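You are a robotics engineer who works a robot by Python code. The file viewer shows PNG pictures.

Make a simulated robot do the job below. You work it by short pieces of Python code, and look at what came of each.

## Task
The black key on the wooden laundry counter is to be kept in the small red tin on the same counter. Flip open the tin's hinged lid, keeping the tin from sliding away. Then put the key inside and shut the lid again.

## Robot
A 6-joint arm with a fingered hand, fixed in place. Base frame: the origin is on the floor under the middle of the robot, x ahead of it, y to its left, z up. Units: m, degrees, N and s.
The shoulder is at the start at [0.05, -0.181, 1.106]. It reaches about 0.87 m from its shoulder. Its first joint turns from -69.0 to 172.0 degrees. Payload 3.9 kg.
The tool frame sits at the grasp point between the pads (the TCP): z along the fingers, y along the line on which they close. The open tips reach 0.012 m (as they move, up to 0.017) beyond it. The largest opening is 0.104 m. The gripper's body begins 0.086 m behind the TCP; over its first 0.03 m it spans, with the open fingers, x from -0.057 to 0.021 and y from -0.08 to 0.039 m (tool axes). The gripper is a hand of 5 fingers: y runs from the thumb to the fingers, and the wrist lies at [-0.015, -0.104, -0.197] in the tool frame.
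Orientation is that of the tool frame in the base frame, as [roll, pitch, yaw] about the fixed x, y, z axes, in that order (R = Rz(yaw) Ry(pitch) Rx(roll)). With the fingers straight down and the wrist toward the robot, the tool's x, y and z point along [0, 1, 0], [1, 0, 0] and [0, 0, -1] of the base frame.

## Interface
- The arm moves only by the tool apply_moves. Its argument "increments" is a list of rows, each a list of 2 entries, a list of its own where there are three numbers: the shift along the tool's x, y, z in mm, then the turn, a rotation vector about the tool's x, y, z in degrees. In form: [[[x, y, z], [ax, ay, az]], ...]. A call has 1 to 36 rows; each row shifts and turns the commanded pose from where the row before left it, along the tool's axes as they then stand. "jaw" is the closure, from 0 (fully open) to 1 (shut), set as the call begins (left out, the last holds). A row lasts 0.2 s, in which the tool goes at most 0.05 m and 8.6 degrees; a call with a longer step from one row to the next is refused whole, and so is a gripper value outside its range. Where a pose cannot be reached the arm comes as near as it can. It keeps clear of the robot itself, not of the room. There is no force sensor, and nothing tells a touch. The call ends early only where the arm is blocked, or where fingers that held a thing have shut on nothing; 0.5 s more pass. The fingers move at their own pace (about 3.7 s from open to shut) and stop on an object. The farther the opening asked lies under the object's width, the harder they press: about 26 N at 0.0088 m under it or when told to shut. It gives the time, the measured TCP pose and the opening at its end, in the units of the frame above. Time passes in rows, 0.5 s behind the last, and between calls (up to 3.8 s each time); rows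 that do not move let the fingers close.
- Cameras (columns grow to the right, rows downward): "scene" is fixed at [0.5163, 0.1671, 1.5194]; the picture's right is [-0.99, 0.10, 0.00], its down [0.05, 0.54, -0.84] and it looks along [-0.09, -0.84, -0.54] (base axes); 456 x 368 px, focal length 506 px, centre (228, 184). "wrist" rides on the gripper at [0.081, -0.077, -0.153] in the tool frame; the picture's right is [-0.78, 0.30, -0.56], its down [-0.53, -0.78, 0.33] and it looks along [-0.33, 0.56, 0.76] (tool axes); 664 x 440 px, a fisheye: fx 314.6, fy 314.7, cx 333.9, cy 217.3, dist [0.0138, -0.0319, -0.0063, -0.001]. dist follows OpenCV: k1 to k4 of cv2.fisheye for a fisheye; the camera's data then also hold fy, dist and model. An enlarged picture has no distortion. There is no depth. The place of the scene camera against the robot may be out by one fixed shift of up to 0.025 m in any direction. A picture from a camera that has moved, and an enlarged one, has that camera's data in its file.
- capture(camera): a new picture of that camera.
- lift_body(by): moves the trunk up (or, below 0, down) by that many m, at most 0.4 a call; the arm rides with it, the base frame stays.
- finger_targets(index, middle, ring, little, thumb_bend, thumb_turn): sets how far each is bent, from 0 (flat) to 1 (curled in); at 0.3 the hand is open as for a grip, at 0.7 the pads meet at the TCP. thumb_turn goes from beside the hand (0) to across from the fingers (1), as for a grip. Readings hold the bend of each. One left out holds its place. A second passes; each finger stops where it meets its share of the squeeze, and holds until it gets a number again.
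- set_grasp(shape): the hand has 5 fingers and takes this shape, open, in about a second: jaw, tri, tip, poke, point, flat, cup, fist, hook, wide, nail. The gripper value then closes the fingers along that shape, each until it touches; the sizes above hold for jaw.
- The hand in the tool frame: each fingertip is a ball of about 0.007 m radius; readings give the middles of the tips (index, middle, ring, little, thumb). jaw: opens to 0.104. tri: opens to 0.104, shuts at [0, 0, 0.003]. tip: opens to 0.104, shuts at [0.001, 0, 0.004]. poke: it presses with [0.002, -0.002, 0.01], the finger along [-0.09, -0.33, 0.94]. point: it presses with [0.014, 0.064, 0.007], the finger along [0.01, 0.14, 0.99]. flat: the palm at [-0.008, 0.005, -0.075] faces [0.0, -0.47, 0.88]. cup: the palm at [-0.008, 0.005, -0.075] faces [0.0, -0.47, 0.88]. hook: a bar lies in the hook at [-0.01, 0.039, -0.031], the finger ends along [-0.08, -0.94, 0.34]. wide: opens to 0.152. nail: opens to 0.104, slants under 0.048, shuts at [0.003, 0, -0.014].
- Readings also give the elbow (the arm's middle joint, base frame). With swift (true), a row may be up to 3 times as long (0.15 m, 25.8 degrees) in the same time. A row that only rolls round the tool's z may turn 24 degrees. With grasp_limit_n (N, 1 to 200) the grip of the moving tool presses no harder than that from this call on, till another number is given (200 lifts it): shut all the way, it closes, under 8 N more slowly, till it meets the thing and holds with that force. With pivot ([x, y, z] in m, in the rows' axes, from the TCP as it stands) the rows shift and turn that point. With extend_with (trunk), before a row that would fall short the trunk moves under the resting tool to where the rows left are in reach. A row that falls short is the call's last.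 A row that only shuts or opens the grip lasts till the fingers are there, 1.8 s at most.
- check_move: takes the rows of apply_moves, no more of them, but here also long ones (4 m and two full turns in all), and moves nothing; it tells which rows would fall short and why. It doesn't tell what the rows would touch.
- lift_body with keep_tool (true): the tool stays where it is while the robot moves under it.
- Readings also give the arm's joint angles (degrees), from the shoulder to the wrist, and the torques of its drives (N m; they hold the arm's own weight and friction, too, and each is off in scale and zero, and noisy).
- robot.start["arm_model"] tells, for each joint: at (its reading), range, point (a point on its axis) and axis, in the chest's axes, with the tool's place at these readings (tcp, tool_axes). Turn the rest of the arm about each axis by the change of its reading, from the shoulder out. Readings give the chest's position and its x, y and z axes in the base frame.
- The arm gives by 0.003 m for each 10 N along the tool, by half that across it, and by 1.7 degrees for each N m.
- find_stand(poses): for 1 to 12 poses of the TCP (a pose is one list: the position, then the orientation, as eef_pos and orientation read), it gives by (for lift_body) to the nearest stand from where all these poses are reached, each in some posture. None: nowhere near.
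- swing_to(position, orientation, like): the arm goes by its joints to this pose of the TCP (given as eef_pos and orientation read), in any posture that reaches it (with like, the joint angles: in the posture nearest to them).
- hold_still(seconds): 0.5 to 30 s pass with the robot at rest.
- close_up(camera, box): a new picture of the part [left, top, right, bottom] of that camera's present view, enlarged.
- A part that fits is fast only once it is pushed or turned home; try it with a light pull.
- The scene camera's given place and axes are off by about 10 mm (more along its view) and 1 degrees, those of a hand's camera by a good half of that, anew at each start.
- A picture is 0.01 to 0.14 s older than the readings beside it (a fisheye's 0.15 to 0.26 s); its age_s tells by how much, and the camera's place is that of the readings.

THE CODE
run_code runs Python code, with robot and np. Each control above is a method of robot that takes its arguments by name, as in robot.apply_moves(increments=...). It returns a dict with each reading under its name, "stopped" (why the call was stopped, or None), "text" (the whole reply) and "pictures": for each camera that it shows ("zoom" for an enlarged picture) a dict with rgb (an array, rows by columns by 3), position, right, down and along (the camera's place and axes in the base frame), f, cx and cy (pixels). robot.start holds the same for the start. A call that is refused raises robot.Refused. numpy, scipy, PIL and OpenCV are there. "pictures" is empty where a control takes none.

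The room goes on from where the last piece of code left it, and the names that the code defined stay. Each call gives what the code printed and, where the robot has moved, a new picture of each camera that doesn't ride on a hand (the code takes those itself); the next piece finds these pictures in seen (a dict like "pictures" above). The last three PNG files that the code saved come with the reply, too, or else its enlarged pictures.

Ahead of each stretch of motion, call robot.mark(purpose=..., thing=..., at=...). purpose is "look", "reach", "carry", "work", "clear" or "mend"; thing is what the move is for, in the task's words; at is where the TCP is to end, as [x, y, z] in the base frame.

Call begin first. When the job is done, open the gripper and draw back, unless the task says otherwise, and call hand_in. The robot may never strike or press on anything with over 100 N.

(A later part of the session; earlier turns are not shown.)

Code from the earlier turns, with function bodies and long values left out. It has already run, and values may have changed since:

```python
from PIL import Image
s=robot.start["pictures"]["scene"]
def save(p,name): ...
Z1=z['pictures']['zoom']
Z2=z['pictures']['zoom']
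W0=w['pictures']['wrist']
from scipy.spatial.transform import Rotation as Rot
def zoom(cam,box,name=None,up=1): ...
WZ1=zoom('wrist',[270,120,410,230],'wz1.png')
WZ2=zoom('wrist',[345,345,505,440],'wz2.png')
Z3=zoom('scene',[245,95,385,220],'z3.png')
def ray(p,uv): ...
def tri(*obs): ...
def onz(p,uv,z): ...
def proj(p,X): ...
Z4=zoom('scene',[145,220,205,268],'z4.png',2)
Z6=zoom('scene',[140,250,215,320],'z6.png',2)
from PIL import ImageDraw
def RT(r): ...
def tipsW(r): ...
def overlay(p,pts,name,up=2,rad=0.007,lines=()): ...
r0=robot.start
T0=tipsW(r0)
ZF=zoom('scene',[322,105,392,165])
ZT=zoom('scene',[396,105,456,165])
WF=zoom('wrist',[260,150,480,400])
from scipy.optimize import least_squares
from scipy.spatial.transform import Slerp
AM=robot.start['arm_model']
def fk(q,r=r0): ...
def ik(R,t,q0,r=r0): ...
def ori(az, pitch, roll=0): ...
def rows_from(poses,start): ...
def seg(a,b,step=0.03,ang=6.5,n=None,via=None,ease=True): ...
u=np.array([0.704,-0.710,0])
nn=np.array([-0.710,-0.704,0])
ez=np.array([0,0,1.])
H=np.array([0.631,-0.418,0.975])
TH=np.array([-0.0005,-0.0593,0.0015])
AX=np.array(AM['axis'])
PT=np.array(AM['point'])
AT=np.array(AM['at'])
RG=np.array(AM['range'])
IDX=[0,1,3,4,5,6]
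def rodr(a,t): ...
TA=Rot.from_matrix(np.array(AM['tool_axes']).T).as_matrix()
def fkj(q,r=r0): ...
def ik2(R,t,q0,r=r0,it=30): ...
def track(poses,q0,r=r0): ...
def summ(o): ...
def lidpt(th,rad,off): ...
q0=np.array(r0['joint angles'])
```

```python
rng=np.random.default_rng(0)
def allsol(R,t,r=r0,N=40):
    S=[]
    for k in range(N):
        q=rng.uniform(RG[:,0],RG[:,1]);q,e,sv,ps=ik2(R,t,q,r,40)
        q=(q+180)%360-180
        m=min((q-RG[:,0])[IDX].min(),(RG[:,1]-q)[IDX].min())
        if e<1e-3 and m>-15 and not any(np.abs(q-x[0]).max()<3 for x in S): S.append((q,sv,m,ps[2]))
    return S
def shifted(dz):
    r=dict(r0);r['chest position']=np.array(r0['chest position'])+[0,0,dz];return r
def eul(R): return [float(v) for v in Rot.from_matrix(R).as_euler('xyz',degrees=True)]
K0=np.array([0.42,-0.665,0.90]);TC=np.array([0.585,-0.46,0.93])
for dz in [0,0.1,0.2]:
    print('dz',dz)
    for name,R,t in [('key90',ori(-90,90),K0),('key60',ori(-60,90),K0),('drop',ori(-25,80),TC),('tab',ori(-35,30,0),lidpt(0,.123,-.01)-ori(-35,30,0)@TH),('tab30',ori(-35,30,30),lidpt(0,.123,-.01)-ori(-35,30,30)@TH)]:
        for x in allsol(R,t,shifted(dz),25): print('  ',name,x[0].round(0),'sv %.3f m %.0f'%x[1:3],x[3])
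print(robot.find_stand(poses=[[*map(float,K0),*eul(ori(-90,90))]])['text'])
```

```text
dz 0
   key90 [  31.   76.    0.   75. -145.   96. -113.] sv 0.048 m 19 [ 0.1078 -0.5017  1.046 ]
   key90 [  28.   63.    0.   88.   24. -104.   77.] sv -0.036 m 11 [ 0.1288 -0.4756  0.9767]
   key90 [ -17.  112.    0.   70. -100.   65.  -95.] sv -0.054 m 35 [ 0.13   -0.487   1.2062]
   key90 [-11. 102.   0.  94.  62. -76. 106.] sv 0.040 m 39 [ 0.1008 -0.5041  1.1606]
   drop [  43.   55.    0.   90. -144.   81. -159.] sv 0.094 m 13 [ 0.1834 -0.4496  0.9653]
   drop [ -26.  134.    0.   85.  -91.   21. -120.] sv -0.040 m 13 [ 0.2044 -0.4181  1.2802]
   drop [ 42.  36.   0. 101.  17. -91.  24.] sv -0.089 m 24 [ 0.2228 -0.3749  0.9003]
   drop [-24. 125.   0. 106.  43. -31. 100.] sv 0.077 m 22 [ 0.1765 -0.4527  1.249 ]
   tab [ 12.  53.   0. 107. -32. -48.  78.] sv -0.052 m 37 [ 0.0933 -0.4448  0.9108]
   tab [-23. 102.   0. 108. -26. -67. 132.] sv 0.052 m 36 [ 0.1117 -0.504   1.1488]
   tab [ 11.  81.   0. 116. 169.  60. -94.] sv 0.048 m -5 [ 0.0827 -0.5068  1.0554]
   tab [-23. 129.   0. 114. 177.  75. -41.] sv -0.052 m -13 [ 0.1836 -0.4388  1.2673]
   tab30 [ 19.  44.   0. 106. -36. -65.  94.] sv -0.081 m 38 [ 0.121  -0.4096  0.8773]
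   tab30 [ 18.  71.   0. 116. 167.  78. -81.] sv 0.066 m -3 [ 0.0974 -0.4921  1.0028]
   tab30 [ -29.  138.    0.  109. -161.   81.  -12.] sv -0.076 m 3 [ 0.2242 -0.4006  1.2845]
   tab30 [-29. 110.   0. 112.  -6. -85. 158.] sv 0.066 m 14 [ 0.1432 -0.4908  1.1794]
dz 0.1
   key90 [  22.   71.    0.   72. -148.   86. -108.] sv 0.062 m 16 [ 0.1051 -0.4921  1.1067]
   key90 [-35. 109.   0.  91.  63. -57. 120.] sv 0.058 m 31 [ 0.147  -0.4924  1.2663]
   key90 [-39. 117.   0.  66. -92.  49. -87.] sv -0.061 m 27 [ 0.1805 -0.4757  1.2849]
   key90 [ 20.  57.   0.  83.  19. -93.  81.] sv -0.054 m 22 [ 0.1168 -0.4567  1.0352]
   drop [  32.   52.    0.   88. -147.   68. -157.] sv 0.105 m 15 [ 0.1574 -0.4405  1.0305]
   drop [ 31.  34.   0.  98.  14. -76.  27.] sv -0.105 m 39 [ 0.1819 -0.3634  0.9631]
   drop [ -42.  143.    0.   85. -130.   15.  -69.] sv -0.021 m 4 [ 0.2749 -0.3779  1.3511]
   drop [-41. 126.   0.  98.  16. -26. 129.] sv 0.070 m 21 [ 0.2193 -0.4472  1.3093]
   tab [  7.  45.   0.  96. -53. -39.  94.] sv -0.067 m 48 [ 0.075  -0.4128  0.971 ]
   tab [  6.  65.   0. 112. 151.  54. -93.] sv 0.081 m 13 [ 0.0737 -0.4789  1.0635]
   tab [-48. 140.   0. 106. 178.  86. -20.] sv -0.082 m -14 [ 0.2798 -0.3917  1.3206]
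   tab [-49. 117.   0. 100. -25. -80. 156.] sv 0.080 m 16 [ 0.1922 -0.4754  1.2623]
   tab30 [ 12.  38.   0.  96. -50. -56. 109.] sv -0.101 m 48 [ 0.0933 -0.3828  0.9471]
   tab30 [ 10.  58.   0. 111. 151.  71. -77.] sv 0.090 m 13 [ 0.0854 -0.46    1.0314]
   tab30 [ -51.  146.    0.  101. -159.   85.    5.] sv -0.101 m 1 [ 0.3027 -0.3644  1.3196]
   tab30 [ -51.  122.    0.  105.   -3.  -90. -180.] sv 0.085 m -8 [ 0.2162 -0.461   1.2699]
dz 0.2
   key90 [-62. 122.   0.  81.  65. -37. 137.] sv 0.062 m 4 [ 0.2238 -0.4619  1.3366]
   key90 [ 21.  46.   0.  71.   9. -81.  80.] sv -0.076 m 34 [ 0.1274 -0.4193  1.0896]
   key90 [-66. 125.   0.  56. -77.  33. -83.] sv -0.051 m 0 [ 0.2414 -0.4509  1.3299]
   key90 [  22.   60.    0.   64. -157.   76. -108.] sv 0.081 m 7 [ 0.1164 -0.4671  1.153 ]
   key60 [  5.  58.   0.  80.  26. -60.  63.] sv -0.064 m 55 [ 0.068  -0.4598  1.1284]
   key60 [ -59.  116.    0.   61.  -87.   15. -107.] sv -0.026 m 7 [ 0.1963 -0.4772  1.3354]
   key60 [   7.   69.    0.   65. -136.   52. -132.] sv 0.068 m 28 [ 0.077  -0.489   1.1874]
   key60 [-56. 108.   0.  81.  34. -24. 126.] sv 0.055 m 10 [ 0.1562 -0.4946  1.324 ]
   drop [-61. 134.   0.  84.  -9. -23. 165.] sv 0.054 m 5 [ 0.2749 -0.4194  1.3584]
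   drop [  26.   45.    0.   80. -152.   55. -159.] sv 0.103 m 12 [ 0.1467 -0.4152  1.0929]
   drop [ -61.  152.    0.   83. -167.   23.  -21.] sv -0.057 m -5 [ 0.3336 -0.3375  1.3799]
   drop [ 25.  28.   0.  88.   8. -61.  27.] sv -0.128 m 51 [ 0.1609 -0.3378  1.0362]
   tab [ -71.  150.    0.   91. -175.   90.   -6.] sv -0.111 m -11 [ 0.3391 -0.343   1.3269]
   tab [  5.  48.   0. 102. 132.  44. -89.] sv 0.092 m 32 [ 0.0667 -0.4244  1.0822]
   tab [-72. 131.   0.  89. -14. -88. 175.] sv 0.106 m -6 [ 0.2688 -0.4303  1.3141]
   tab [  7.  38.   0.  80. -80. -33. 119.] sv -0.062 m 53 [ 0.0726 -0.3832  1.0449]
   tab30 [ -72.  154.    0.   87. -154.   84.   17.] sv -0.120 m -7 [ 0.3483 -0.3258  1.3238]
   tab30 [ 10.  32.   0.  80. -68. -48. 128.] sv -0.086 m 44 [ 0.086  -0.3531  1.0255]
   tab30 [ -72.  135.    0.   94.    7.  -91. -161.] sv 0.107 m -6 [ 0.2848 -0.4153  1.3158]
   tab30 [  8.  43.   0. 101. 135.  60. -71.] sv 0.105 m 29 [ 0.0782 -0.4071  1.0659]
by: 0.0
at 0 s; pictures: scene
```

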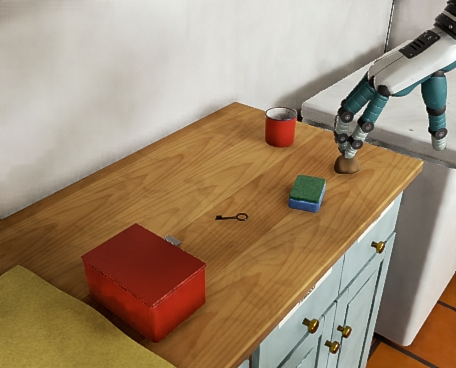

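```python
for dz in [0,0.1]:
    for x in allsol(*RT(r0),shifted(dz),40): print(dz,x[0].round(0),'sv %.3f m %.0f'%x[1:3],x[3])
q=q0.copy()
for dz in np.arange(0,0.11,0.02):
    q,e,sv,ps=ik2(*RT(r0),q,shifted(dz));print(dz,q.round(0),e,sv)
Rp=ori(-35,40,10);tipp=lidpt(0,.123,0)-0.10*u+0.06*nn+0.07*ez;tp=tipp-Rp@TH;print(tp)
for dz in [0,0.1]:
    q1,e,sv,ps=ik2(Rp,tp,[15,45,0,105,-30,-55,80],shifted(dz));print(q1,e,sv)
    for a in np.linspace(0,1,9):
        R,T,J,ps=fkj(q0+(q1-q0)*a,shifted(dz));print(round(a,2),T,R[:,2],ps[2])
print(robot.check_move(increments=rows_from(seg(RT(r0),(Rp,tp)),RT(r0)))['text'])
```

```text
0 [  67.  104.    0.  109.  -70.  106. -161.] sv -0.041 m 9 [-0.0031 -0.501   1.175 ]
0 [ 73. 112.   0. 131. 123. -98.  38.] sv 0.018 m 13 [-0.0458 -0.4879  1.1871]
0 [  86.   88.    0.  131.  118. -120.   50.] sv -0.018 m -5 [ 0.0662 -0.5109  1.1341]
0.0 [ 73. 112.   0. 131. 123. -97.  38.] 0.00010443927619641693 0.018015511367719384
0.02 [ 72. 111.   0. 134. 119. -95.  39.] 0.02471920430540225 -0.011565304038805917
0.04 [ 72. 110.   0. 138. 116. -94.  41.] 0.0504859740962523 -0.011541403669241656
0.06 [ 72. 108.   0. 142. 112. -94.  43.] 0.07444664440294116 -0.012112486498728607
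0.08 [ 71. 107.   0. 145. 109. -94.  44.] 0.09612983842981879 -0.012316038765300663
0.1 [ 71. 105.   0. 148. 106. -94.  45.] 0.11579011140693285 -0.012260181779831804
[ 0.4549 -0.5048  1.0908]
[ 20.0041  55.9483   0.     137.0309  -2.1548 -84.5072  62.5448] 0.11397872746743738 0.014379429717307152
0.0 [ 0.2565 -0.3543  1.2126] [ 0.0016 -0.0031 -1.    ] [-0.0759 -0.4679  1.2151]
0.12 [ 0.3123 -0.3781  1.203 ] [ 0.0648 -0.0784 -0.9948] [-0.0304 -0.4877  1.2033]
0.25 [ 0.365  -0.3941  1.1904] [ 0.143  -0.1358 -0.9803] [ 0.0125 -0.5017  1.1818]
0.38 [ 0.412  -0.4036  1.1749] [ 0.2313 -0.1758 -0.9568] [ 0.0507 -0.5094  1.1515]
0.5 [ 0.451  -0.4084  1.157 ] [ 0.3244 -0.2018 -0.9241] [ 0.0821 -0.5108  1.1139]
0.62 [ 0.48   -0.4105  1.1371] [ 0.4166 -0.2204 -0.8819] [ 0.1051 -0.5058  1.0708]
0.75 [ 0.4978 -0.412   1.1159] [ 0.5022 -0.2397 -0.8308] [ 0.1187 -0.4946  1.0243]
0.88 [ 0.5034 -0.4141  1.094 ] [ 0.5756 -0.2686 -0.7723] [ 0.1223 -0.4773  0.977 ]
1.0 [ 0.4965 -0.4176  1.072 ] [ 0.6313 -0.3146 -0.7089] [ 0.1161 -0.4543  0.9312]
[-15.0653  79.1806   0.     130.0824 -27.7124 -72.7323 112.5004] 0.10449696421138362 -0.011281757349291328
0.0 [ 0.2565 -0.3543  1.3126] [ 0.0016 -0.0031 -1.    ] [-0.0759 -0.4679  1.3151]
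0.12 [ 0.3221 -0.3911  1.3022] [ 0.0522 -0.0648 -0.9965] [-0.0345 -0.4811  1.3193]
0.25 [ 0.382  -0.4211  1.2852] [ 0.125  -0.1327 -0.9832] [ 0.0042 -0.4921  1.3117]
0.38 [ 0.4336 -0.4434  1.2621] [ 0.2152 -0.2018 -0.9555] [ 0.0372 -0.5006  1.2938]
0.5 [ 0.4746 -0.4573  1.2338] [ 0.3177 -0.2656 -0.9102] [ 0.062  -0.5066  1.2676]
0.62 [ 0.5028 -0.4624  1.2018] [ 0.427  -0.3172 -0.8468] [ 0.0766 -0.5101  1.2357]
0.75 [ 0.5167 -0.4585  1.1674] [ 0.5374 -0.3498 -0.7674] [ 0.0799 -0.511   1.2014]
0.88 [ 0.5158 -0.4457  1.1322] [ 0.6434 -0.3575 -0.6769] [ 0.0717 -0.5094  1.1678]
1.0 [ 0.5    -0.4239  1.0975] [ 0.7399 -0.3353 -0.5831] [ 0.0526 -0.5052  1.1381]
would fall short: row 1, 2, 3, 4, 5, 6, 7, 8, 9, 10, 11 (row 1: the arm can't take that pose from this posture; short by 0.005 m and 1.0 degrees; the last pose is in reach with the trunk moved by -0.2 m; with extend_with the robot looks for a place from which the rows are in reach)
fingertips at the last pose, as now bent (base frame): [[0.486, -0.529, 1.137], [0.475, -0.542, 1.134], [0.462, -0.553, 1.135], [0.439, -0.555, 1.144], [0.432, -0.474, 1.048]]
at 0 s; pictures: scene
```

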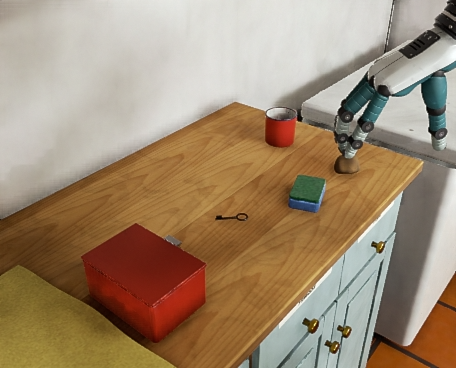

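```python
for dz in [0.1,0.16]:
 for az in [-35,-25]:
  for p in [25,35]:
    for ro in [15,30,45]:
        R=ori(az,p,ro);r=shifted(dz)
        arc=[(R,lidpt(th,0.123-th*1e-4,-0.01)-R@TH) for th in range(0,121,10)]
        o2=track(arc,[12,38,0,96,-50,-56,109],r)
        pre=(ori(az,p+10,ro),lidpt(0,.123,0)+0.08*nn+0.05*ez-ori(az,p+10,ro)@TH)
        o1=track(seg(arc[0],pre),o2[0][0],r)
        print(dz,az,p,ro,'|',summ(o1),o1[-1][0].round(0),'|',summ(o2),o2[0][0].round(0),o2[-1][0].round(0),o2[0][4][2:,2])
```

```text
0.1 -35 25 15 | err 0.0589 minsv 0.005 margin 29 [-26.  94.   0. 107. -29. -66. 143.] | err 0.0002 minsv 0.081 margin 35 [  8.  41.   0.  94. -62. -47. 111.] [ 40.  12.   0.  86. -65. -44.  74.] [0.958  0.9389 1.006  1.0164]
0.1 -35 25 30 | err 0.0413 minsv 0.018 margin 36 [ -8.  71.   0. 108. -25. -68. 125.] | err 0.0000 minsv 0.095 margin 33 [ 10.  38.   0.  94. -59. -55. 117.] [ 42.  10.   0.  85. -68. -53.  88.] [0.946  0.93   1.0069 1.0143]
0.1 -35 25 45 | err 0.0134 minsv 0.005 margin 36 [  2.  60.   0. 108. -23. -75. 121.] | err 0.0001 minsv 0.107 margin 32 [ 12.  35.   0.  94. -55. -62. 123.] [ 43.   9.   0.  83. -69. -61. 100.] [0.9368 0.9243 1.0107 1.0133]
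0.1 -35 35 15 | err 0.0630 minsv 0.023 margin 35 [-10.  82.   0. 109. -12. -58. 113.] | err 0.0000 minsv 0.088 margin 33 [ 11.  41.   0.  97. -43. -49.  92.] [ 45.  10.   0.  87. -51. -52.  59.] [0.9586 0.9502 1.0401 1.0411]
0.1 -35 35 30 | err 0.0457 minsv 0.007 margin 34 [ -6.  79.   0. 110.  -7. -69. 118.] | err 0.0000 minsv 0.101 margin 32 [ 13.  38.   0.  97. -43. -58. 101.] [ 46.   9.   0.  85. -57. -59.  74.] [0.9487 0.9434 1.041  1.0392]
0.1 -35 35 45 | err 0.0135 minsv 0.008 margin 31 [-15.  90.   0. 112.   4. -78. 141.] | err 0.0002 minsv 0.106 margin 31 [ 16.  35.   0.  97. -42. -67. 109.] [ 48.   8.   0.  82. -60. -68.  88.] [0.9413 0.9395 1.0444 1.0384]
0.1 -25 25 15 | err 0.1456 minsv 0.003 margin 30 [  2.  63.   0. 104. -47. -34. 121.] | err 0.0000 minsv 0.062 margin 39 [  2.  50.   0.  93. -64. -39. 125.] [ 38.  16.   0.  90. -51. -37.  69.] [0.9934 0.9664 1.006  1.0164]
0.1 -25 25 30 | err 0.1040 minsv 0.020 margin 38 [ -7.  70.   0. 106. -33. -50. 130.] | err 0.0000 minsv 0.078 margin 37 [  4.  46.   0.  94. -56. -46. 127.] [ 39.  14.   0.  89. -56. -45.  83.] [0.9752 0.9519 1.0069 1.0143]
0.1 -25 25 45 | err 0.0636 minsv 0.001 margin 36 [  1.  62.   0. 108. -22. -62. 123.] | err 0.0001 minsv 0.090 margin 36 [  7.  42.   0.  95. -50. -54. 129.] [ 40.  13.   0.  88. -58. -54.  95.] [0.9608 0.942  1.0107 1.0133]
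0.1 -25 35 15 | err 0.1473 minsv 0.011 margin 39 [-11.  82.   0. 105. -25. -35. 123.] | err 0.0000 minsv 0.058 margin 37 [  5.  50.   0.  97. -41. -39. 101.] [ 43.  14.   0.  91. -36. -47.  51.] [0.991  0.9738 1.0401 1.0411]
0.1 -25 35 30 | err 0.0983 minsv 0.018 margin 35 [ -9.  81.   0. 109.  -9. -53. 120.] | err 0.0001 minsv 0.074 margin 36 [  8.  46.   0.  98. -37. -49. 106.] [ 44.  13.   0.  89. -44. -54.  67.] [0.9759 0.9631 1.041  1.0393]
0.1 -25 35 45 | err 0.0634 minsv 0.008 margin 34 [  2.  67.   0. 110.  -4. -67. 112.] | err 0.0001 minsv 0.084 margin 35 [ 10.  42.   0.  99. -34. -58. 112.] [ 45.  12.   0.  88. -48. -62.  81.] [0.9635 0.9556 1.0444 1.0384]
0.16 -35 25 15 | err 0.0015 minsv 0.007 margin 35 [-23.  81.   0. 101. -35. -62. 137.] | err 0.0000 minsv 0.076 margin 36 [  7.  37.   0.  85. -75. -44. 124.] [ 35.  13.   0.  81. -74. -41.  89.] [1.0023 0.9692 1.006  1.0164]
0.16 -35 25 30 | err 0.0001 minsv 0.033 margin 42 [-11.  66.   0. 102. -32. -64. 129.] | err 0.0000 minsv 0.090 margin 34 [  9.  34.   0.  85. -69. -51. 129.] [ 37.  11.   0.  80. -75. -50. 100.] [0.9922 0.9609 1.0069 1.0143]
0.16 -35 25 45 | err 0.0002 minsv 0.047 margin 41 [ -5.  59.   0. 103. -28. -71. 131.] | err 0.0000 minsv 0.100 margin 32 [ 11.  31.   0.  85. -63. -58. 134.] [ 38.   9.   0.  79. -74. -59. 110.] [0.9843 0.9557 1.0107 1.0133]
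0.16 -35 35 15 | err 0.0130 minsv 0.005 margin 42 [ -5.  64.   0. 102. -22. -53. 104.] | err 0.0001 minsv 0.079 margin 34 [  9.  37.   0.  89. -55. -43. 103.] [ 39.  11.   0.  83. -57. -47.  70.] [1.0022 0.9784 1.0402 1.0412]
0.16 -35 35 30 | err 0.0001 minsv 0.020 margin 40 [ -9.  70.   0. 104. -17. -65. 119.] | err 0.0000 minsv 0.095 margin 33 [ 11.  34.   0.  89. -52. -52. 110.] [ 41.  10.   0.  81. -61. -55.  84.] [0.9938 0.9724 1.041  1.0392]
0.16 -35 35 45 | err 0.0001 minsv 0.039 margin 40 [ -1.  61.   0. 104. -15. -74. 119.] | err 0.0000 minsv 0.107 margin 31 [ 13.  31.   0.  89. -49. -61. 117.] [ 42.   8.   0.  79. -63. -64.  96.] [0.9875 0.969  1.0444 1.0383]
0.16 -25 25 15 | err 0.0721 minsv 0.012 margin 25 [-22.  78.   0.  97. -49. -47. 147.] | err 0.0001 minsv 0.058 margin 34 [  3.  44.   0.  84. -79. -36. 138.] [ 33.  17.   0.  85. -64. -32.  86.] [1.029  0.9915 1.006  1.0164]
0.16 -25 25 30 | err 0.0318 minsv 0.003 margin 2 [-40.  98.   0. 100. -31. -66. 170.] | err 0.0000 minsv 0.075 margin 34 [  5.  41.   0.  85. -70. -42. 138.] [ 34.  15.   0.  84. -66. -41.  97.] [1.0141 0.9784 1.0069 1.0143]
0.16 -25 25 45 | err 0.0152 minsv 0.008 margin 3 [-34.  93.   0. 103. -21. -68. 169.] | err 0.0000 minsv 0.086 margin 32 [  6.  37.   0.  86. -61. -49. 140.] [ 35.  13.   0.  83. -64. -50. 106.] [1.0023 0.9695 1.0107 1.0133]
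0.16 -25 35 15 | err 0.0768 minsv 0.021 margin 34 [-20.  83.   0.  99. -35. -41. 138.] | err 0.0000 minsv 0.058 margin 38 [  5.  44.   0.  88. -56. -33. 113.] [ 37.  15.   0.  87. -44. -40.  62.] [1.0264 0.9968 1.0401 1.0411]
0.16 -25 35 30 | err 0.0515 minsv 0.016 margin 42 [-15.  75.   0. 102. -20. -51. 128.] | err 0.0000 minsv 0.077 margin 36 [  7.  40.   0.  89. -49. -42. 115.] [ 38.  13.   0.  86. -50. -48.  78.] [1.0137 0.9872 1.0409 1.0392]
0.16 -25 35 45 | err 0.0202 minsv 0.001 margin 41 [ -2.  62.   0. 103. -14. -61. 118.] | err 0.0001 minsv 0.095 margin 35 [  9.  37.   0.  91. -44. -51. 120.] [ 39.  12.   0.  84. -52. -57.  90.] [1.0038 0.9811 1.0444 1.0383]
at 0 s; pictures: none, as the robot has not moved
```

```python
robot.mark(purpose="reach",thing="the tin's hinged lid",at=[0.256,-0.36,1.379])
r1=robot.lift_body(by=0.17);print(r1['text'])
W1=robot.capture(camera="wrist")['pictures']['wrist'];save(W1,'w1.png')
c=proj(W1,np.array([0.585,-0.46,0.95]));print(c)
W1z=zoom('wrist',[int(c[0]-60),int(c[1]-60),int(c[0]+60),int(c[1]+60)],'w1z.png')
```

```text
time_s: 2.8
eef_pos: [0.2544, -0.3606, 1.38]
orientation: [-180.0, -0.2, 90.0]
grip_width: 0.1036
shape: jaw
bend: [0.3, 0.3, 0.3, 0.3, 0.3, 0.97]
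fingertips: [[0.0063, 0.0581, 0.0027], [-0.0113, 0.0583, 0.0047], [-0.0286, 0.0596, 0.0001], [-0.0426, 0.0561, -0.0188], [-0.0005, -0.0593, 0.0015]]
joint angles: [51.9, 122.3, 0.0, 129.5, 124.0, -81.9, 33.0]
joint torques: [-0.22, 8.28, -0.01, -3.94, -1.11, 0.92, -0.04]
elbow: [-0.1055, -0.463, 1.4197]
trunk travel left (down, up): [-0.387, 0.07]
chest position: [-0.0276, -0.0049, 1.2846]
chest axes: [[0.9999, 0.0001, -0.0132], [0.0, 1.0, 0.0038], [0.0132, -0.0038, 0.9999]]
[307.4573 205.9861]
at 3 s; pictures: scene, w1.png, w1z.png
```

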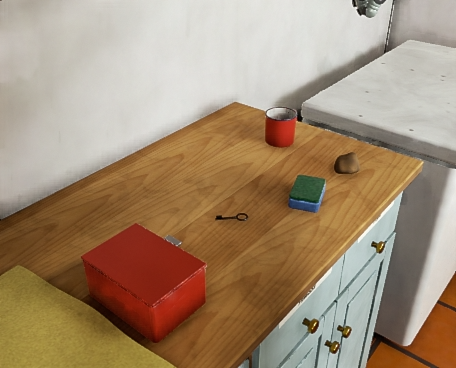

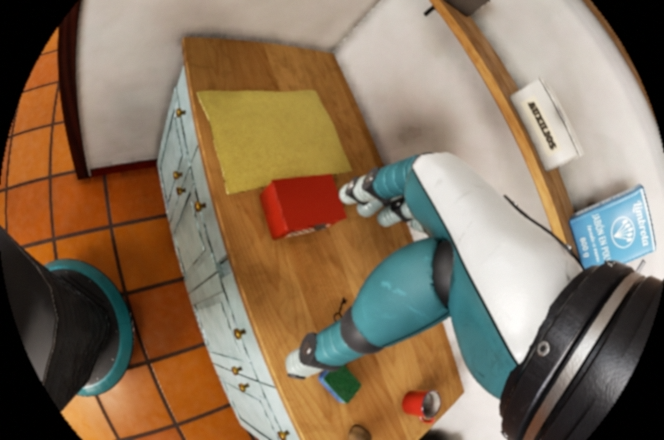

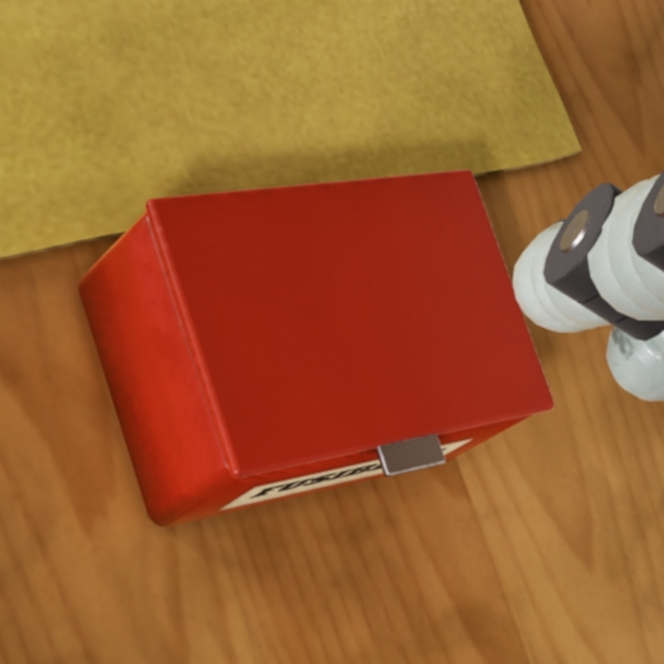

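```python
W1k=zoom('wrist',[300,280,450,430],'w1k.png')
Rt=ori(-35,30,25)
arc=[(Rt,lidpt(th,0.123-th*1e-4,-0.01)-Rt@TH) for th in range(0,121,10)]
o2=track(arc,[12,38,0,96,-50,-56,109],r1);print(summ(o2),o2[0][0],o2[-1][0],o2[0][4])
Rp=ori(-35,38,20);tp=lidpt(0,.123,0)+0.055*nn+0.04*ez-0.02*u-Rp@TH
o1=track(seg(arc[0],(Rp,tp)),o2[0][0],r1);print(summ(o1),o1[-1][0]);qp=o1[-1][0]
qa=np.array(r1['joint angles'])
for a in np.linspace(0,1,9):
    R,T,J,ps=fkj(qa+(qp-qa)*a,r1);print(round(a,2),T,T+R@TH,T+R@[0.081,-0.077,-0.153],ps[2])
print(tp)
```

```text
err 0.0000 minsv 0.078 margin 33 [  9.4354  29.8484   0.      76.3055 -69.9936 -43.5734 120.6705] [ 35.2272   9.674    0.      68.8023 -74.6353 -46.4696  96.8223] [[ 0.0123 -0.1125  1.2852]
 [ 0.0123 -0.1822  1.2851]
 [ 0.0851 -0.3469  1.0058]
 [ 0.178  -0.3728  0.9744]
 [ 0.3869 -0.3875  1.0235]
 [ 0.4223 -0.4294  1.0275]]
err 0.0001 minsv 0.081 margin 49 [ -0.3716  44.1231   0.      95.0087 -40.388  -50.5888 100.2828]
0.0 [ 0.2539 -0.3557  1.3824] [ 0.1946 -0.3561  1.3809] [ 0.177  -0.2745  1.5353] [-0.1068 -0.4619  1.4193]
0.12 [ 0.3329 -0.399   1.3941] [ 0.2753 -0.3907  1.3823] [ 0.2426 -0.3088  1.5342] [-0.0556 -0.4879  1.3963]
0.25 [ 0.4033 -0.4432  1.3926] [ 0.3505 -0.4258  1.3721] [ 0.3047 -0.3443  1.5207] [-0.0094 -0.505   1.361 ]
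0.38 [ 0.4609 -0.4879  1.3744] [ 0.4151 -0.4618  1.3471] [ 0.3596 -0.3787  1.4914] [ 0.0286 -0.5127  1.3154]
0.5 [ 0.5022 -0.53    1.3379] [ 0.465  -0.4966  1.3059] [ 0.4039 -0.4082  1.4448] [ 0.0557 -0.5109  1.2622]
0.62 [ 0.5259 -0.5638  1.2847] [ 0.4973 -0.5258  1.2492] [ 0.4355 -0.4282  1.3813] [ 0.0704 -0.4995  1.205 ]
0.75 [ 0.5327 -0.5836  1.2182] [ 0.5115 -0.544   1.1794] [ 0.453  -0.4344  1.3035] [ 0.0717 -0.4788  1.1476]
0.88 [ 0.5252 -0.5847  1.1422] [ 0.5085 -0.5462  1.1003] [ 0.456  -0.4239  1.2148] [ 0.0603 -0.4496  1.0937]
1.0 [ 0.5064 -0.5644  1.06  ] [ 0.4906 -0.5291  1.015 ] [ 0.4439 -0.3955  1.119 ] [ 0.0374 -0.4126  1.0469]
[ 0.5064 -0.5644  1.06  ]
at 3 s; pictures: w1k.png
```

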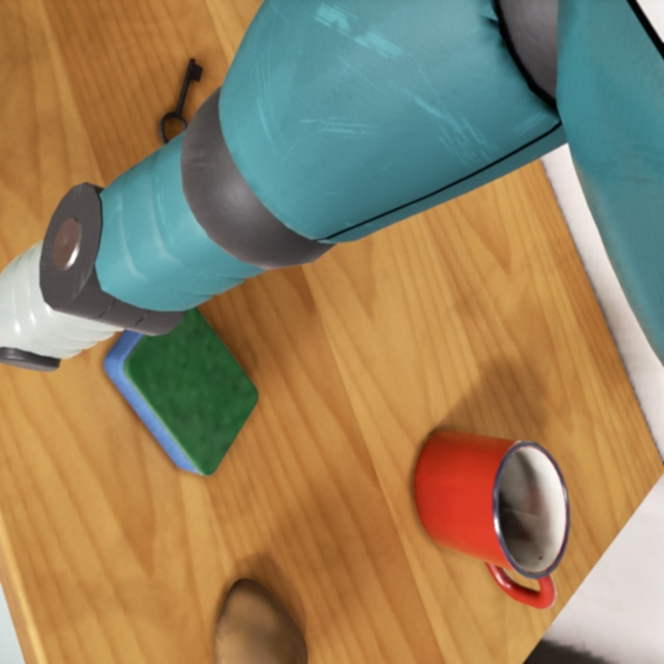

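```python
def uz(p,uv):
    o,d=ray(p,uv);return np.array([o@u,o[2]]),np.array([d@u,d[2]])
for a,b in [((606,150),(532,160)),((560,55),(485,60))]:
    o1_,d1=uz(W0,a);o2_,d2=uz(W1,b);k=np.linalg.solve(np.c_[d1,-d2],o2_-o1_);print(o1_+k[0]*d1)
for a in np.linspace(0,1,9):
    R,T,J,ps=fkj(qa+(qp-qa)*a,r1);X=T+R@[0,0.074,0.0];print(X@u,X[2])
```

```text
[1.0051 1.3754]
[1.0232 1.3864]
0.48353186122764513 1.3824752846404473
0.5761013877392979 1.4069498424939468
0.6611571269491239 1.4165095276157573
0.7350887420160019 1.4066284489706236
0.7930446076137081 1.3761710717882505
0.8303961534304264 1.327459412398827
0.8444176279268232 1.2649659637918442
0.8349965501786883 1.1931768447080249
0.8038345996037561 1.114820915696667
at 3 s; pictures: none, as the robot has not moved
```

```python
L=lambda v:[float(x) for x in v]
robot.mark(purpose="reach",thing="the tin's hinged lid",at=L(tp))
r2=robot.swing_to(position=L(tp),orientation=eul(Rp),like=L(qp));print(r2['text'])
W2=robot.capture(camera="wrist")['pictures']['wrist'];save(W2,'w2.png')
def zoomat(cam,X,half,name=None,up=1):
    p=robot.capture(camera=cam)['pictures'][cam];c=proj(p,X);h,w=p['rgb'].shape[:2]
    hx=half;hy=half if cam=='wrist' else half*368/456
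    return zoom(cam,[int(max(0,c[0]-hx)),int(max(0,c[1]-hy)),int(min(w,c[0]+hx)),int(min(h,c[1]+hy))],name,up)
W2z=zoomat('wrist',np.array([0.55,-0.47,0.97]),170,'w2z.png',1.5)
```

```text
time_s: 8.2
eef_pos: [0.5062, -0.5645, 1.0612]
orientation: [129.7, -15.7, 42.3]
grip_width: 0.1037
shape: jaw
bend: [0.3, 0.3, 0.3, 0.3, 0.3, 0.97]
fingertips: [[0.0063, 0.0581, 0.0027], [-0.0113, 0.0583, 0.0047], [-0.0286, 0.0596, 0.0001], [-0.0426, 0.0561, -0.0188], [-0.0005, -0.0593, 0.0015]]
joint angles: [-0.7, 44.3, 0.0, 96.3, -40.3, -51.7, 99.9]
joint torques: [8.72, 14.22, 0.01, 4.14, -0.95, 0.04, -0.08]
elbow: [0.0417, -0.4121, 1.0457]
trunk travel left (down, up): [-0.387, 0.07]
chest position: [-0.0252, -0.0047, 1.2839]
chest axes: [[0.9999, 0.0001, -0.0144], [0.0, 1.0, 0.0037], [0.0144, -0.0037, 0.9999]]
Traceback (most recent call last):
  File "code14", line 10, in <module>
    W2z=zoomat('wrist',np.array([0.55,-0.47,0.97]),170,'w2z.png',1.5)
  File "code14", line 9, in zoomat
    return zoom(cam,[int(max(0,c[0]-hx)),int(max(0,c[1]-hy)),int(min(w,c[0]+hx)),int(min(h,c[1]+hy))],name,up)
  File "code2", line 8, in zoom
    if up!=1: im=im.resize((im.width*up,im.height*up),Image.LANCZOS)
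                 ~~~~~~~~~^^^^^^^^^^^^^^^^^^^^^^^^^^^^^^^^^^^^^^^^^^
TypeError: 'float' object cannot be interpreted as an integer
at 8 s; pictures: scene, w2.png
```

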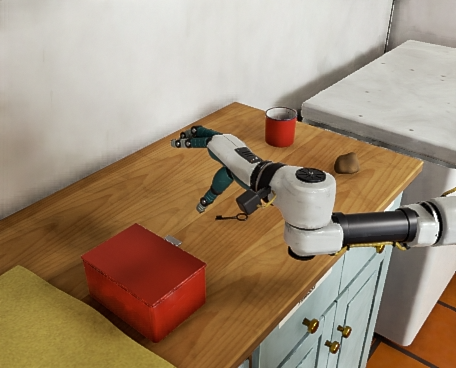

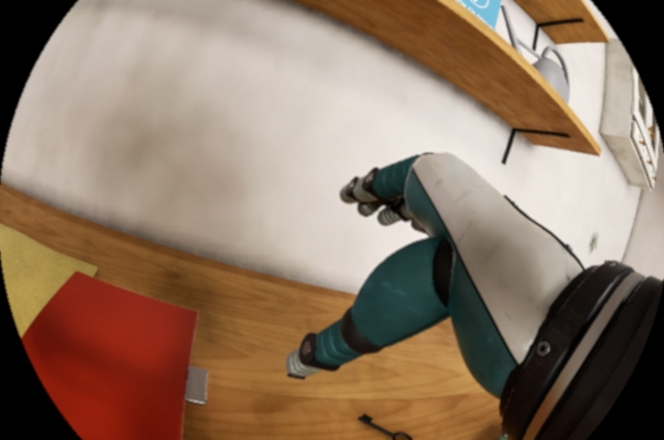

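```python
def zoom(cam,box,name=None,up=1):
    p=robot.close_up(camera=cam,box=box)['pictures']['zoom']
    if name:
        im=Image.fromarray(np.asarray(p['rgb']).astype(np.uint8))
        if up!=1: im=im.resize((int(im.width*up),int(im.height*up)),Image.LANCZOS)
        im.save(name)
    return p
W2z=zoom('wrist',[160,280,330,440],'w2z.png')
W2k=zoom('wrist',[335,380,425,440],'w2k.png')
S2w=zoom('scene',[220,150,380,280])
R,T,J,ps=fkj(np.array(r2['joint angles']),r2);a6=J[3:,4]/0.3;print(ps,a6)
overlay(S2w,[ps[4]+k*a6 for k in [0.04,0,-0.062,-0.10]],'s2w.png',2,0.04)
S2t=zoom('scene',[160,170,260,255]);S2f=zoom('scene',[160,110,230,170])
W2a=zoom('wrist',[40,240,130,320])
```

```text
[[ 0.0147 -0.1123  1.2844]
 [ 0.0147 -0.182   1.2844]
 [ 0.0381 -0.4132  1.0468]
 [ 0.1374 -0.4265  1.0305]
 [ 0.3398 -0.4168  1.1026]
 [ 0.3772 -0.457   1.1003]] [-0.0446 -0.0968  0.9943]
at 8 s; pictures: w2z.png, w2k.png, s2w.png
```

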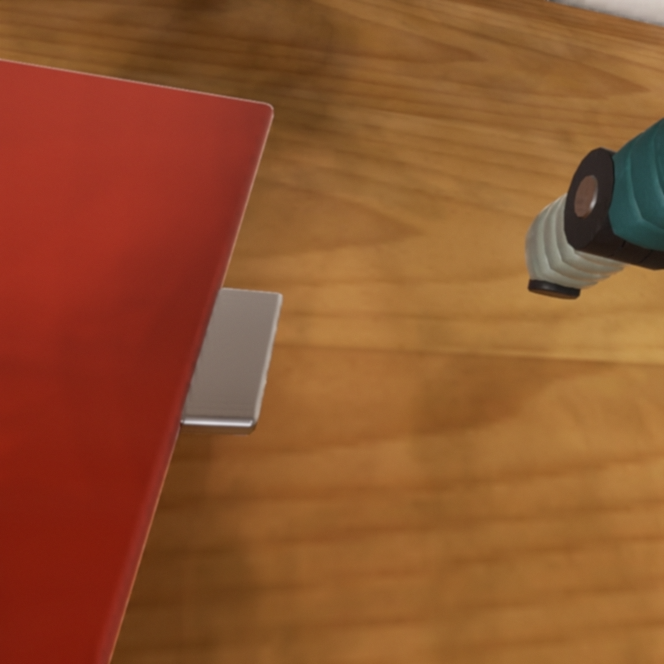

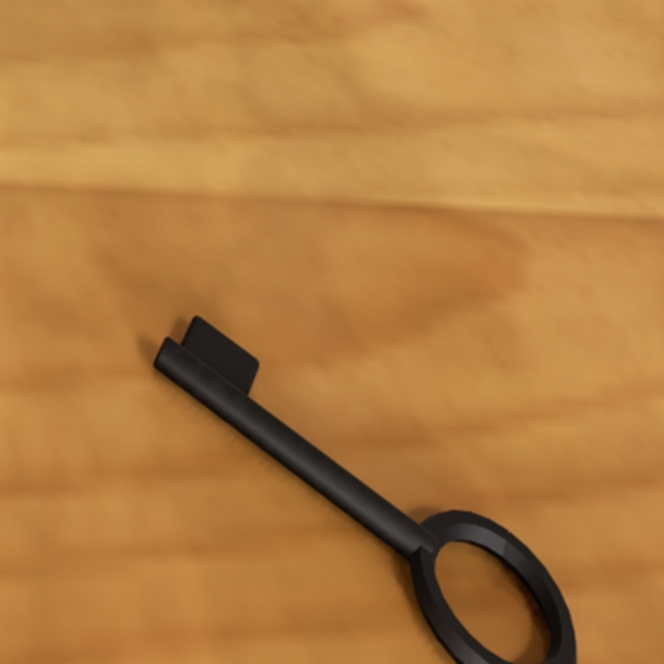

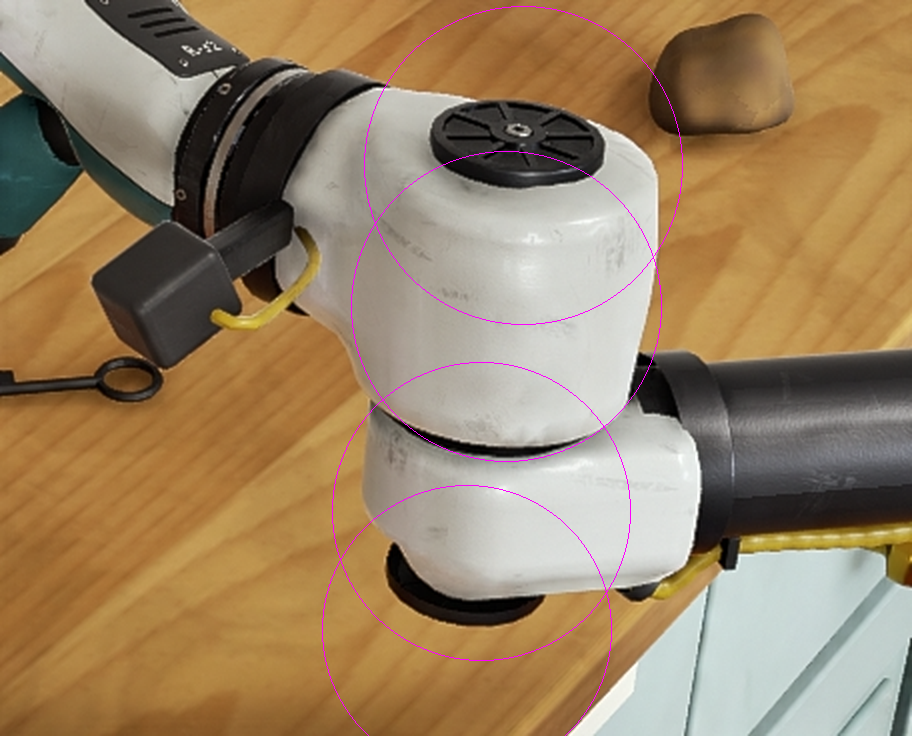

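```python
overlay(S2t,tipsW(r2),'a.png');overlay(S2f,tipsW(r2),'b.png');save(W2a,'c.png')
```

```text
at 8 s; pictures: a.png, b.png, c.png
```

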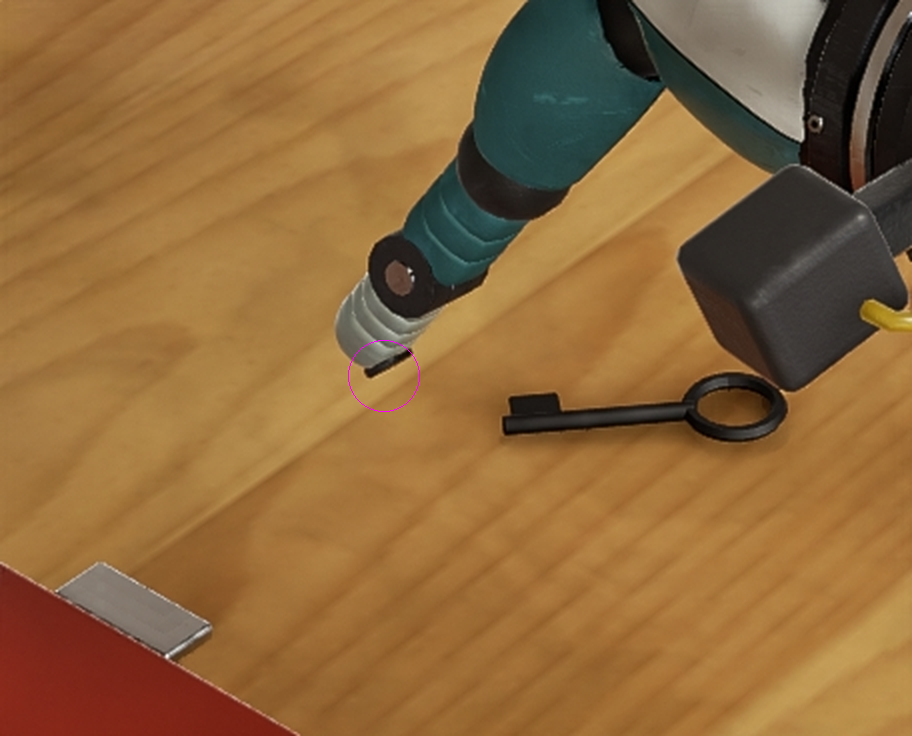

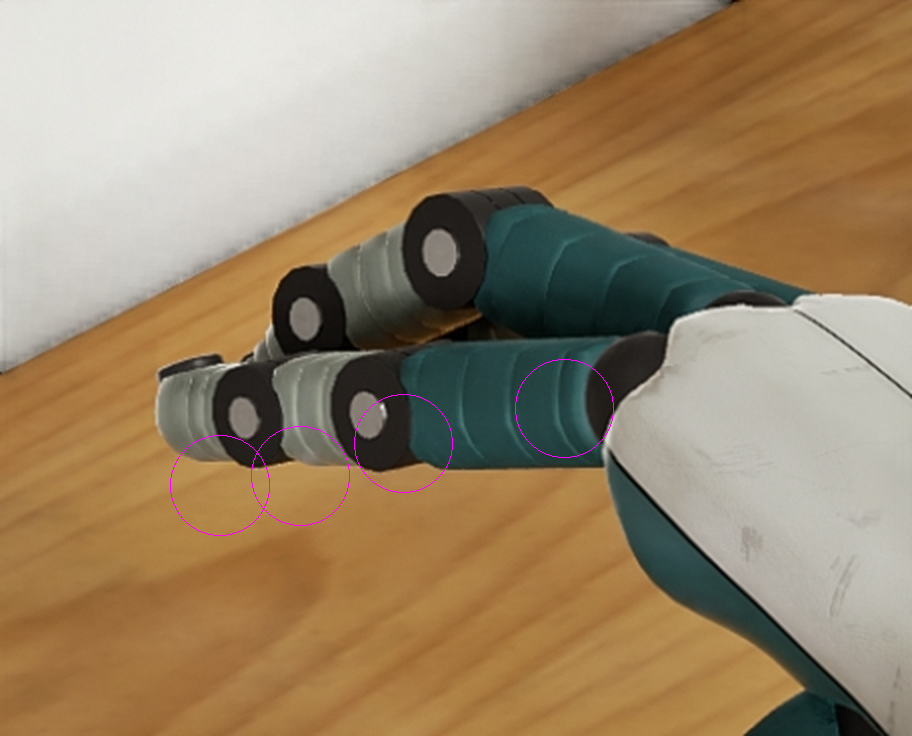

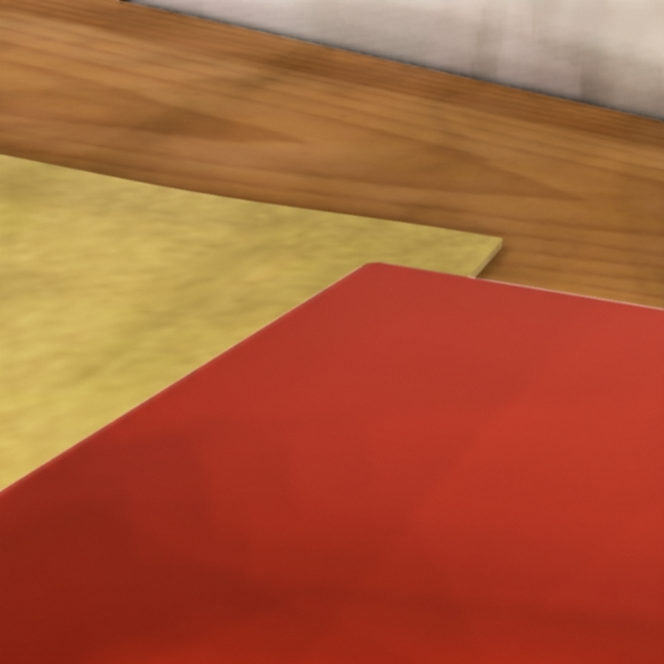

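```python
A_=lambda *a:np.array(a,float)
OBS=[] # (pic, reading or None for scene, name, uv, sigma)
def add(p,r,sig,sc=1,**k):
    for n,uv in k.items(): OBS.append((p,r,n,np.array(uv,float)/sc,sig))
add(Z1,None,1.5,A=(58,141),B=(193,57),C=(368,157),D=(234,261))
add(Z4,None,2,2,t2=(364,231),t3=(557,341))
add(Z2,None,2,ktip=(124,209),kring=(288,195),kb1=(129,189),kb2=(162,187))
add(s,None,1,cloth=(18,265));add(Z3,None,3,mug=(128,56),sponge=(206,276))
add(WZ1,r0,2.5,A=(490,180),D=(190,181),C=(288,465),cloth=(555,192));add(WZ2,r0,4,mug=(504,373),sponge=(154,240))
add(W1z,r1,2.5,A=(472,171),B=(553,405),C=(234,473),D=(149,201),t2=(445,461),t3=(387,473),cloth=(581,150))
add(W1k,r1,2.5,ktip=(192,59),kring=(174,127),mug=(531,508))
add(W2z,r2,2.5,B=(273,104),t2=(282,293),t3=(256,420));add(W2k,r2,3,ktip=(162,353),kring=(496,598),kb1=(196,316),kb2=(260,362));add(W2a,r2,6,A=(370,262),cloth=(502,238))
HOBS=[] # (pic, reading, is_wrist, name or tool xyz, uv, sigma)
ft=np.array(r0['fingertips'])
HOBS+=[(ZF,r0,0,ft[0],A_(368,592)/2,5),(ZT,r0,0,ft[4],A_(697,492)/2,5),(S2t,r2,0,ft[4],A_(372,330)/2,3),(S2f,r2,0,ft[0],A_(207,410)/2,4)]
HOBS+=[(WF,r0,1,ft[i],A_(*uv)/1.5,3) for i,uv in [(0,(388,168)),(1,(445,214)),(2,(513,246)),(4,(210,783))]]
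HOBS+=[(ZT,r0,0,'tip_pin',A_(736,355)/2,2),(S2t,r2,0,'tip_pin',A_(399,277)/2,2),(WF,r0,1,'tip_pin',A_(243,706)/1.5,2),
(ZF,r0,0,'dip',A_(463,493)/2,2),(S2f,r2,0,'dip',A_(243,417)/2,2),(WF,r0,1,'dip',A_(398,138)/1.5,2),
(ZF,r0,0,'pip',A_(594,274)/2,2),(S2f,r2,0,'pip',A_(367,415)/2,2),(WF,r0,1,'pip',A_(458,112)/1.5,2)]
def corr(p,r,c):
    q=dict(p)
    if r is None: dR=Rot.from_rotvec(c[3:6]).as_matrix();dt=c[0:3]
    else:
        R=RT(r)[0];dR=Rot.from_rotvec(R@c[9:12]).as_matrix();dt=R@c[6:9]
    q['position']=p['position']+dt
    for k in ['right','down','along']: q[k]=dR@p[k]
    return q
def bundle():
    names=sorted({o[2] for o in OBS});hn=sorted({h[3] for h in HOBS if isinstance(h[3],str)})
    X0=[tri(*[(o[0],o[3]) for o in OBS if o[2]==n])[0] for n in names]+[np.array([0.01,0,-0.02]) for n in hn]
    al=names+hn
    def f(x):
        c=x[:12];P=dict(zip(al,x[12:].reshape(-1,3)));res=[c[:3]/0.015,c[3:6]/0.015,c[6:9]/0.004,c[9:12]/0.008]
        for p,r,n,uv,sg in OBS: res.append((proj(corr(p,r,c),P[n])-uv)/sg)
        for p,r,w,n,uv,sg in HOBS:
            R,t=RT(r);res.append((proj(corr(p,r if w else None,c),R@(P[n] if isinstance(n,str) else n)+t)-uv)/sg)
        zs=np.array([P[k][2] for k in 'ABCD']);res.append((zs-zs.mean())/0.0007)
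        return np.concatenate(res)
    o=least_squares(f,np.r_[np.zeros(12),np.ravel(X0)],x_scale=0.01)
    sd=np.sqrt(np.diag(np.linalg.inv(o.jac.T@o.jac)))
    print('rms',np.sqrt(np.mean(o.fun**2)),np.abs(o.fun).max(),'cal',o.x[:12])
    P=dict(zip(al,o.x[12:].reshape(-1,3)))
    for n,e in zip(al,sd[12:].reshape(-1,3)): print(n,P[n],e)
    return o.x[:12],P
CAL,P=bundle()
print(tri((corr(Z1,None,CAL),(240,351)),(corr(WZ1,r0,CAL),(101,286))))
```

```text
rms 0.46828186138032585 1.6105423873020754 cal [ 0.0007 -0.0005 -0.0136 -0.0026 -0.0049 -0.006  -0.001  -0.0016  0.0019
  0.0008 -0.0065  0.0041]
A [ 0.6901 -0.4825  0.9688] [0.0013 0.0013 0.0012]
B [ 0.6052 -0.5644  0.9688] [0.0011 0.0015 0.0012]
C [ 0.4876 -0.4415  0.9689] [0.0009 0.0012 0.0012]
D [ 0.5725 -0.3607  0.9689] [0.0011 0.0012 0.0012]
cloth [ 0.825  -0.5668  0.8898] [0.0025 0.0021 0.0023]
kb1 [ 0.4538 -0.6799  0.8886] [0.0007 0.0081 0.0064]
kb2 [ 0.4424 -0.6833  0.8862] [0.0007 0.01   0.0079]
kring [ 0.4006 -0.6726  0.8873] [0.0008 0.0028 0.0025]
ktip [ 0.456  -0.6726  0.8854] [0.0007 0.0032 0.0027]
mug [ 0.2571 -1.0031  0.9597] [0.0015 0.0071 0.0051]
sponge [ 0.2509 -0.7259  0.9097] [0.0017 0.0059 0.0053]
t2 [ 0.5472 -0.5237  0.9686] [0.0007 0.0013 0.0012]
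t3 [ 0.5262 -0.5017  0.9686] [0.0007 0.0012 0.0012]
dip [ 0.0138  0.0528 -0.0124] [0.0007 0.0005 0.0008]
pip [ 0.0159  0.0439 -0.0363] [0.0007 0.0005 0.0007]
tip_pin [ 0.0091 -0.0526 -0.0187] [0.0007 0.0005 0.0008]
(array([ 0.5752, -0.3647,  0.8852]), [0.0007, 0.0007])
at 8 s; pictures: none, as the robot has not moved
```

```python
u=(P['A']-P['D']+P['B']-P['C']);u[2]=0;u/=np.linalg.norm(u);nn=np.array([u[1],-u[0],0]);print(u,nn)
H=(P['A']+P['D'])/2;H[2]=0.965;ZC=0.884
def tf(X): X=np.array(X)-H;return np.stack([X@u,X@nn,X@ez],-1)
def ft_(a,b,c): return H+a*u+b*nn+c*ez
for k in ['A','B','C','D','t2','t3','ktip','kring']: print(k,tf(P[k]))
sc=corr(s,None,CAL);print('edge',[tf(onz(sc,uv,ZC)) for uv in [(423,161),(232,364)]])
print('wall',tf(onz(corr(Z6,None,CAL),(745/2,192/2),0.963)),tf(onz(corr(Z6,None,CAL),(766/2,156/2),0.967)))
Rt=ori(-41,32,20);TH2=np.array([-0.0003,-0.0365,0.002])
arc=[(Rt,lidpt(th,0.126-th*1.3e-4,-0.012)-0.011*u-Rt@TH2) for th in range(0,121,10)]
o2=track(arc,r2['joint angles'],r2);print(summ(o2),o2[0][0],o2[-1][0])
def low(q,r):
    R,T,J,ps=fkj(q,r);a6=J[3:,4]/0.3;return tf(ps[4]-0.095*a6)+[0,0,H[2]],a6,tf(T+R@[0.081,-0.077,-0.153])
for i in [0,3,6,9,12]: print(low(o2[i][0],r2))
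pa=(Rt,ft_(-0.012,0.140,-0.016)-Rt@TH2)
path=seg((Rp,tp),pa,n=7)
print(robot.check_move(increments=rows_from(path+arc,(Rp,tp)))['text'])
```

```text
[ 0.693  -0.7209  0.    ] [-0.7209 -0.693   0.    ]
A [ 0.0847 -0.0002  0.0038]
B [0.0848 0.1178 0.0038]
C [-0.0852  0.1174  0.0039]
D [-0.0847  0.0002  0.0039]
t2 [0.0154 0.1314 0.0036]
t3 [-0.0151  0.1313  0.0036]
ktip [ 0.0594  0.3003 -0.0796]
kring [ 0.0211  0.3403 -0.0777]
edge [array([-0.1744,  0.808 , -0.081 ]), array([-0.1936,  0.048 , -0.081 ])]
wall [-0.0844  0.113  -0.002 ] [-0.0845  0.1177  0.002 ]
err 0.0001 minsv 0.085 margin 30 [  7.8921  25.6295   0.      76.7748 -73.2872 -47.8127 116.4221] [ 33.3779   6.5395   0.      68.6111 -79.2463 -50.607   94.9295]
(array([-0.2132,  0.1512,  0.9065]), array([0.0987, 0.144 , 0.9847]), array([-0.1555,  0.0484,  0.0614]))
(array([-0.2101,  0.1127,  0.9683]), array([-0.1069, -0.0106,  0.9942]), array([-0.1554,  0.0341,  0.1241]))
(array([-0.2082,  0.0523,  1.0175]), array([-0.2582, -0.1276,  0.9576]), array([-0.1554, -0.0082,  0.1698]))
(array([-0.2078, -0.0091,  1.0367]), array([-0.2913, -0.1535,  0.9443]), array([-0.1554, -0.0656,  0.1877]))
(array([-0.2089, -0.0548,  1.0209]), array([-0.1986, -0.0811,  0.9767]), array([-0.1554, -0.1225,  0.1751]))
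every row is in reach
fingertips at the last pose, as now bent (base frame): [[0.676, -0.435, 1.143], [0.664, -0.446, 1.139], [0.648, -0.454, 1.136], [0.625, -0.451, 1.14], [0.653, -0.369, 1.049]]
at 8 s; pictures: scene
```

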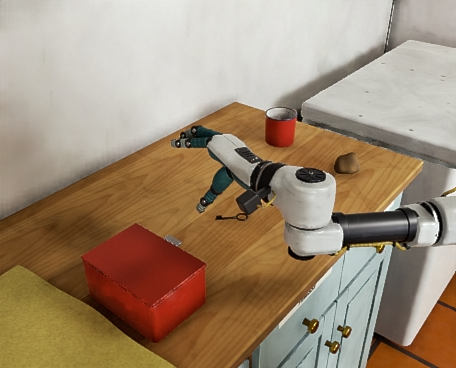

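```python
CMD=(Rp,tp)
def go(poses,**k):
    global CMD,last
    r=robot.apply_moves(increments=rows_from(poses,CMD),**k);CMD=poses[-1];last=r
    R,t=RT(r);print('stopped',r['stopped'],'t',r['time_s'],'pos',t,'err mm',(t-CMD[1])*1000,'deg',Rot.from_matrix(CMD[0].T@R).as_rotvec(degrees=True),'\nq',r['joint angles'],'tau',r['joint torques'],'w',r['grip_width'],'bend',r['bend'],'chest',r['chest position'])
    return r
pa=(Rt,ft_(-0.012,0.143,-0.016)-Rt@TH2)
path=seg(CMD,pa,n=9,via=[pa[1]+0.02*nn+0.012*ez])
robot.mark(purpose="reach",thing="the tin's hinged lid",at=L(pa[1]))
r3=go(path,jaw=0.45);print(r3['fingertips'],tf(tipsW(r3)))
W3=robot.capture(camera="wrist")['pictures']['wrist'];save(W3,'w3.png')
W3z=zoomat('wrist',ft_(-0.01,0.13,0),70,'w3z.png',1.5)
S3z=zoomat('scene',ft_(-0.01,0.13,0.01),40,'s3z.png',2)
```

```text
stopped None t 11.0 pos [ 0.5251 -0.5337  0.9787] err mm [ 0.7427 -1.5934 -0.5339] deg [ 0.0531 -0.0446  0.0766] 
q [5.5, 27.7, 0.0, 78.1, -72.0, -48.2, 117.7] tau [10.17, 11.14, -0.2, 5.01, -0.85, -0.19, 0.01] w 0.0564 bend [0.48, 0.48, 0.48, 0.48, 0.49, 1.0] chest [-0.0255, -0.0034, 1.2849]
[[0.0059, 0.0353, 0.0042], [-0.011, 0.0359, 0.0044], [-0.0272, 0.0374, 0.0006], [-0.0429, 0.037, -0.0116], [0.0001, -0.0362, 0.0031]] [[ 0.03    0.1588  0.0413]
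 [ 0.0288  0.1751  0.0367]
 [ 0.0248  0.1912  0.0352]
 [ 0.0127  0.207   0.0368]
 [-0.0092  0.1432 -0.0167]]
at 11 s; pictures: scene, w3.png, w3z.png, s3z.png
```

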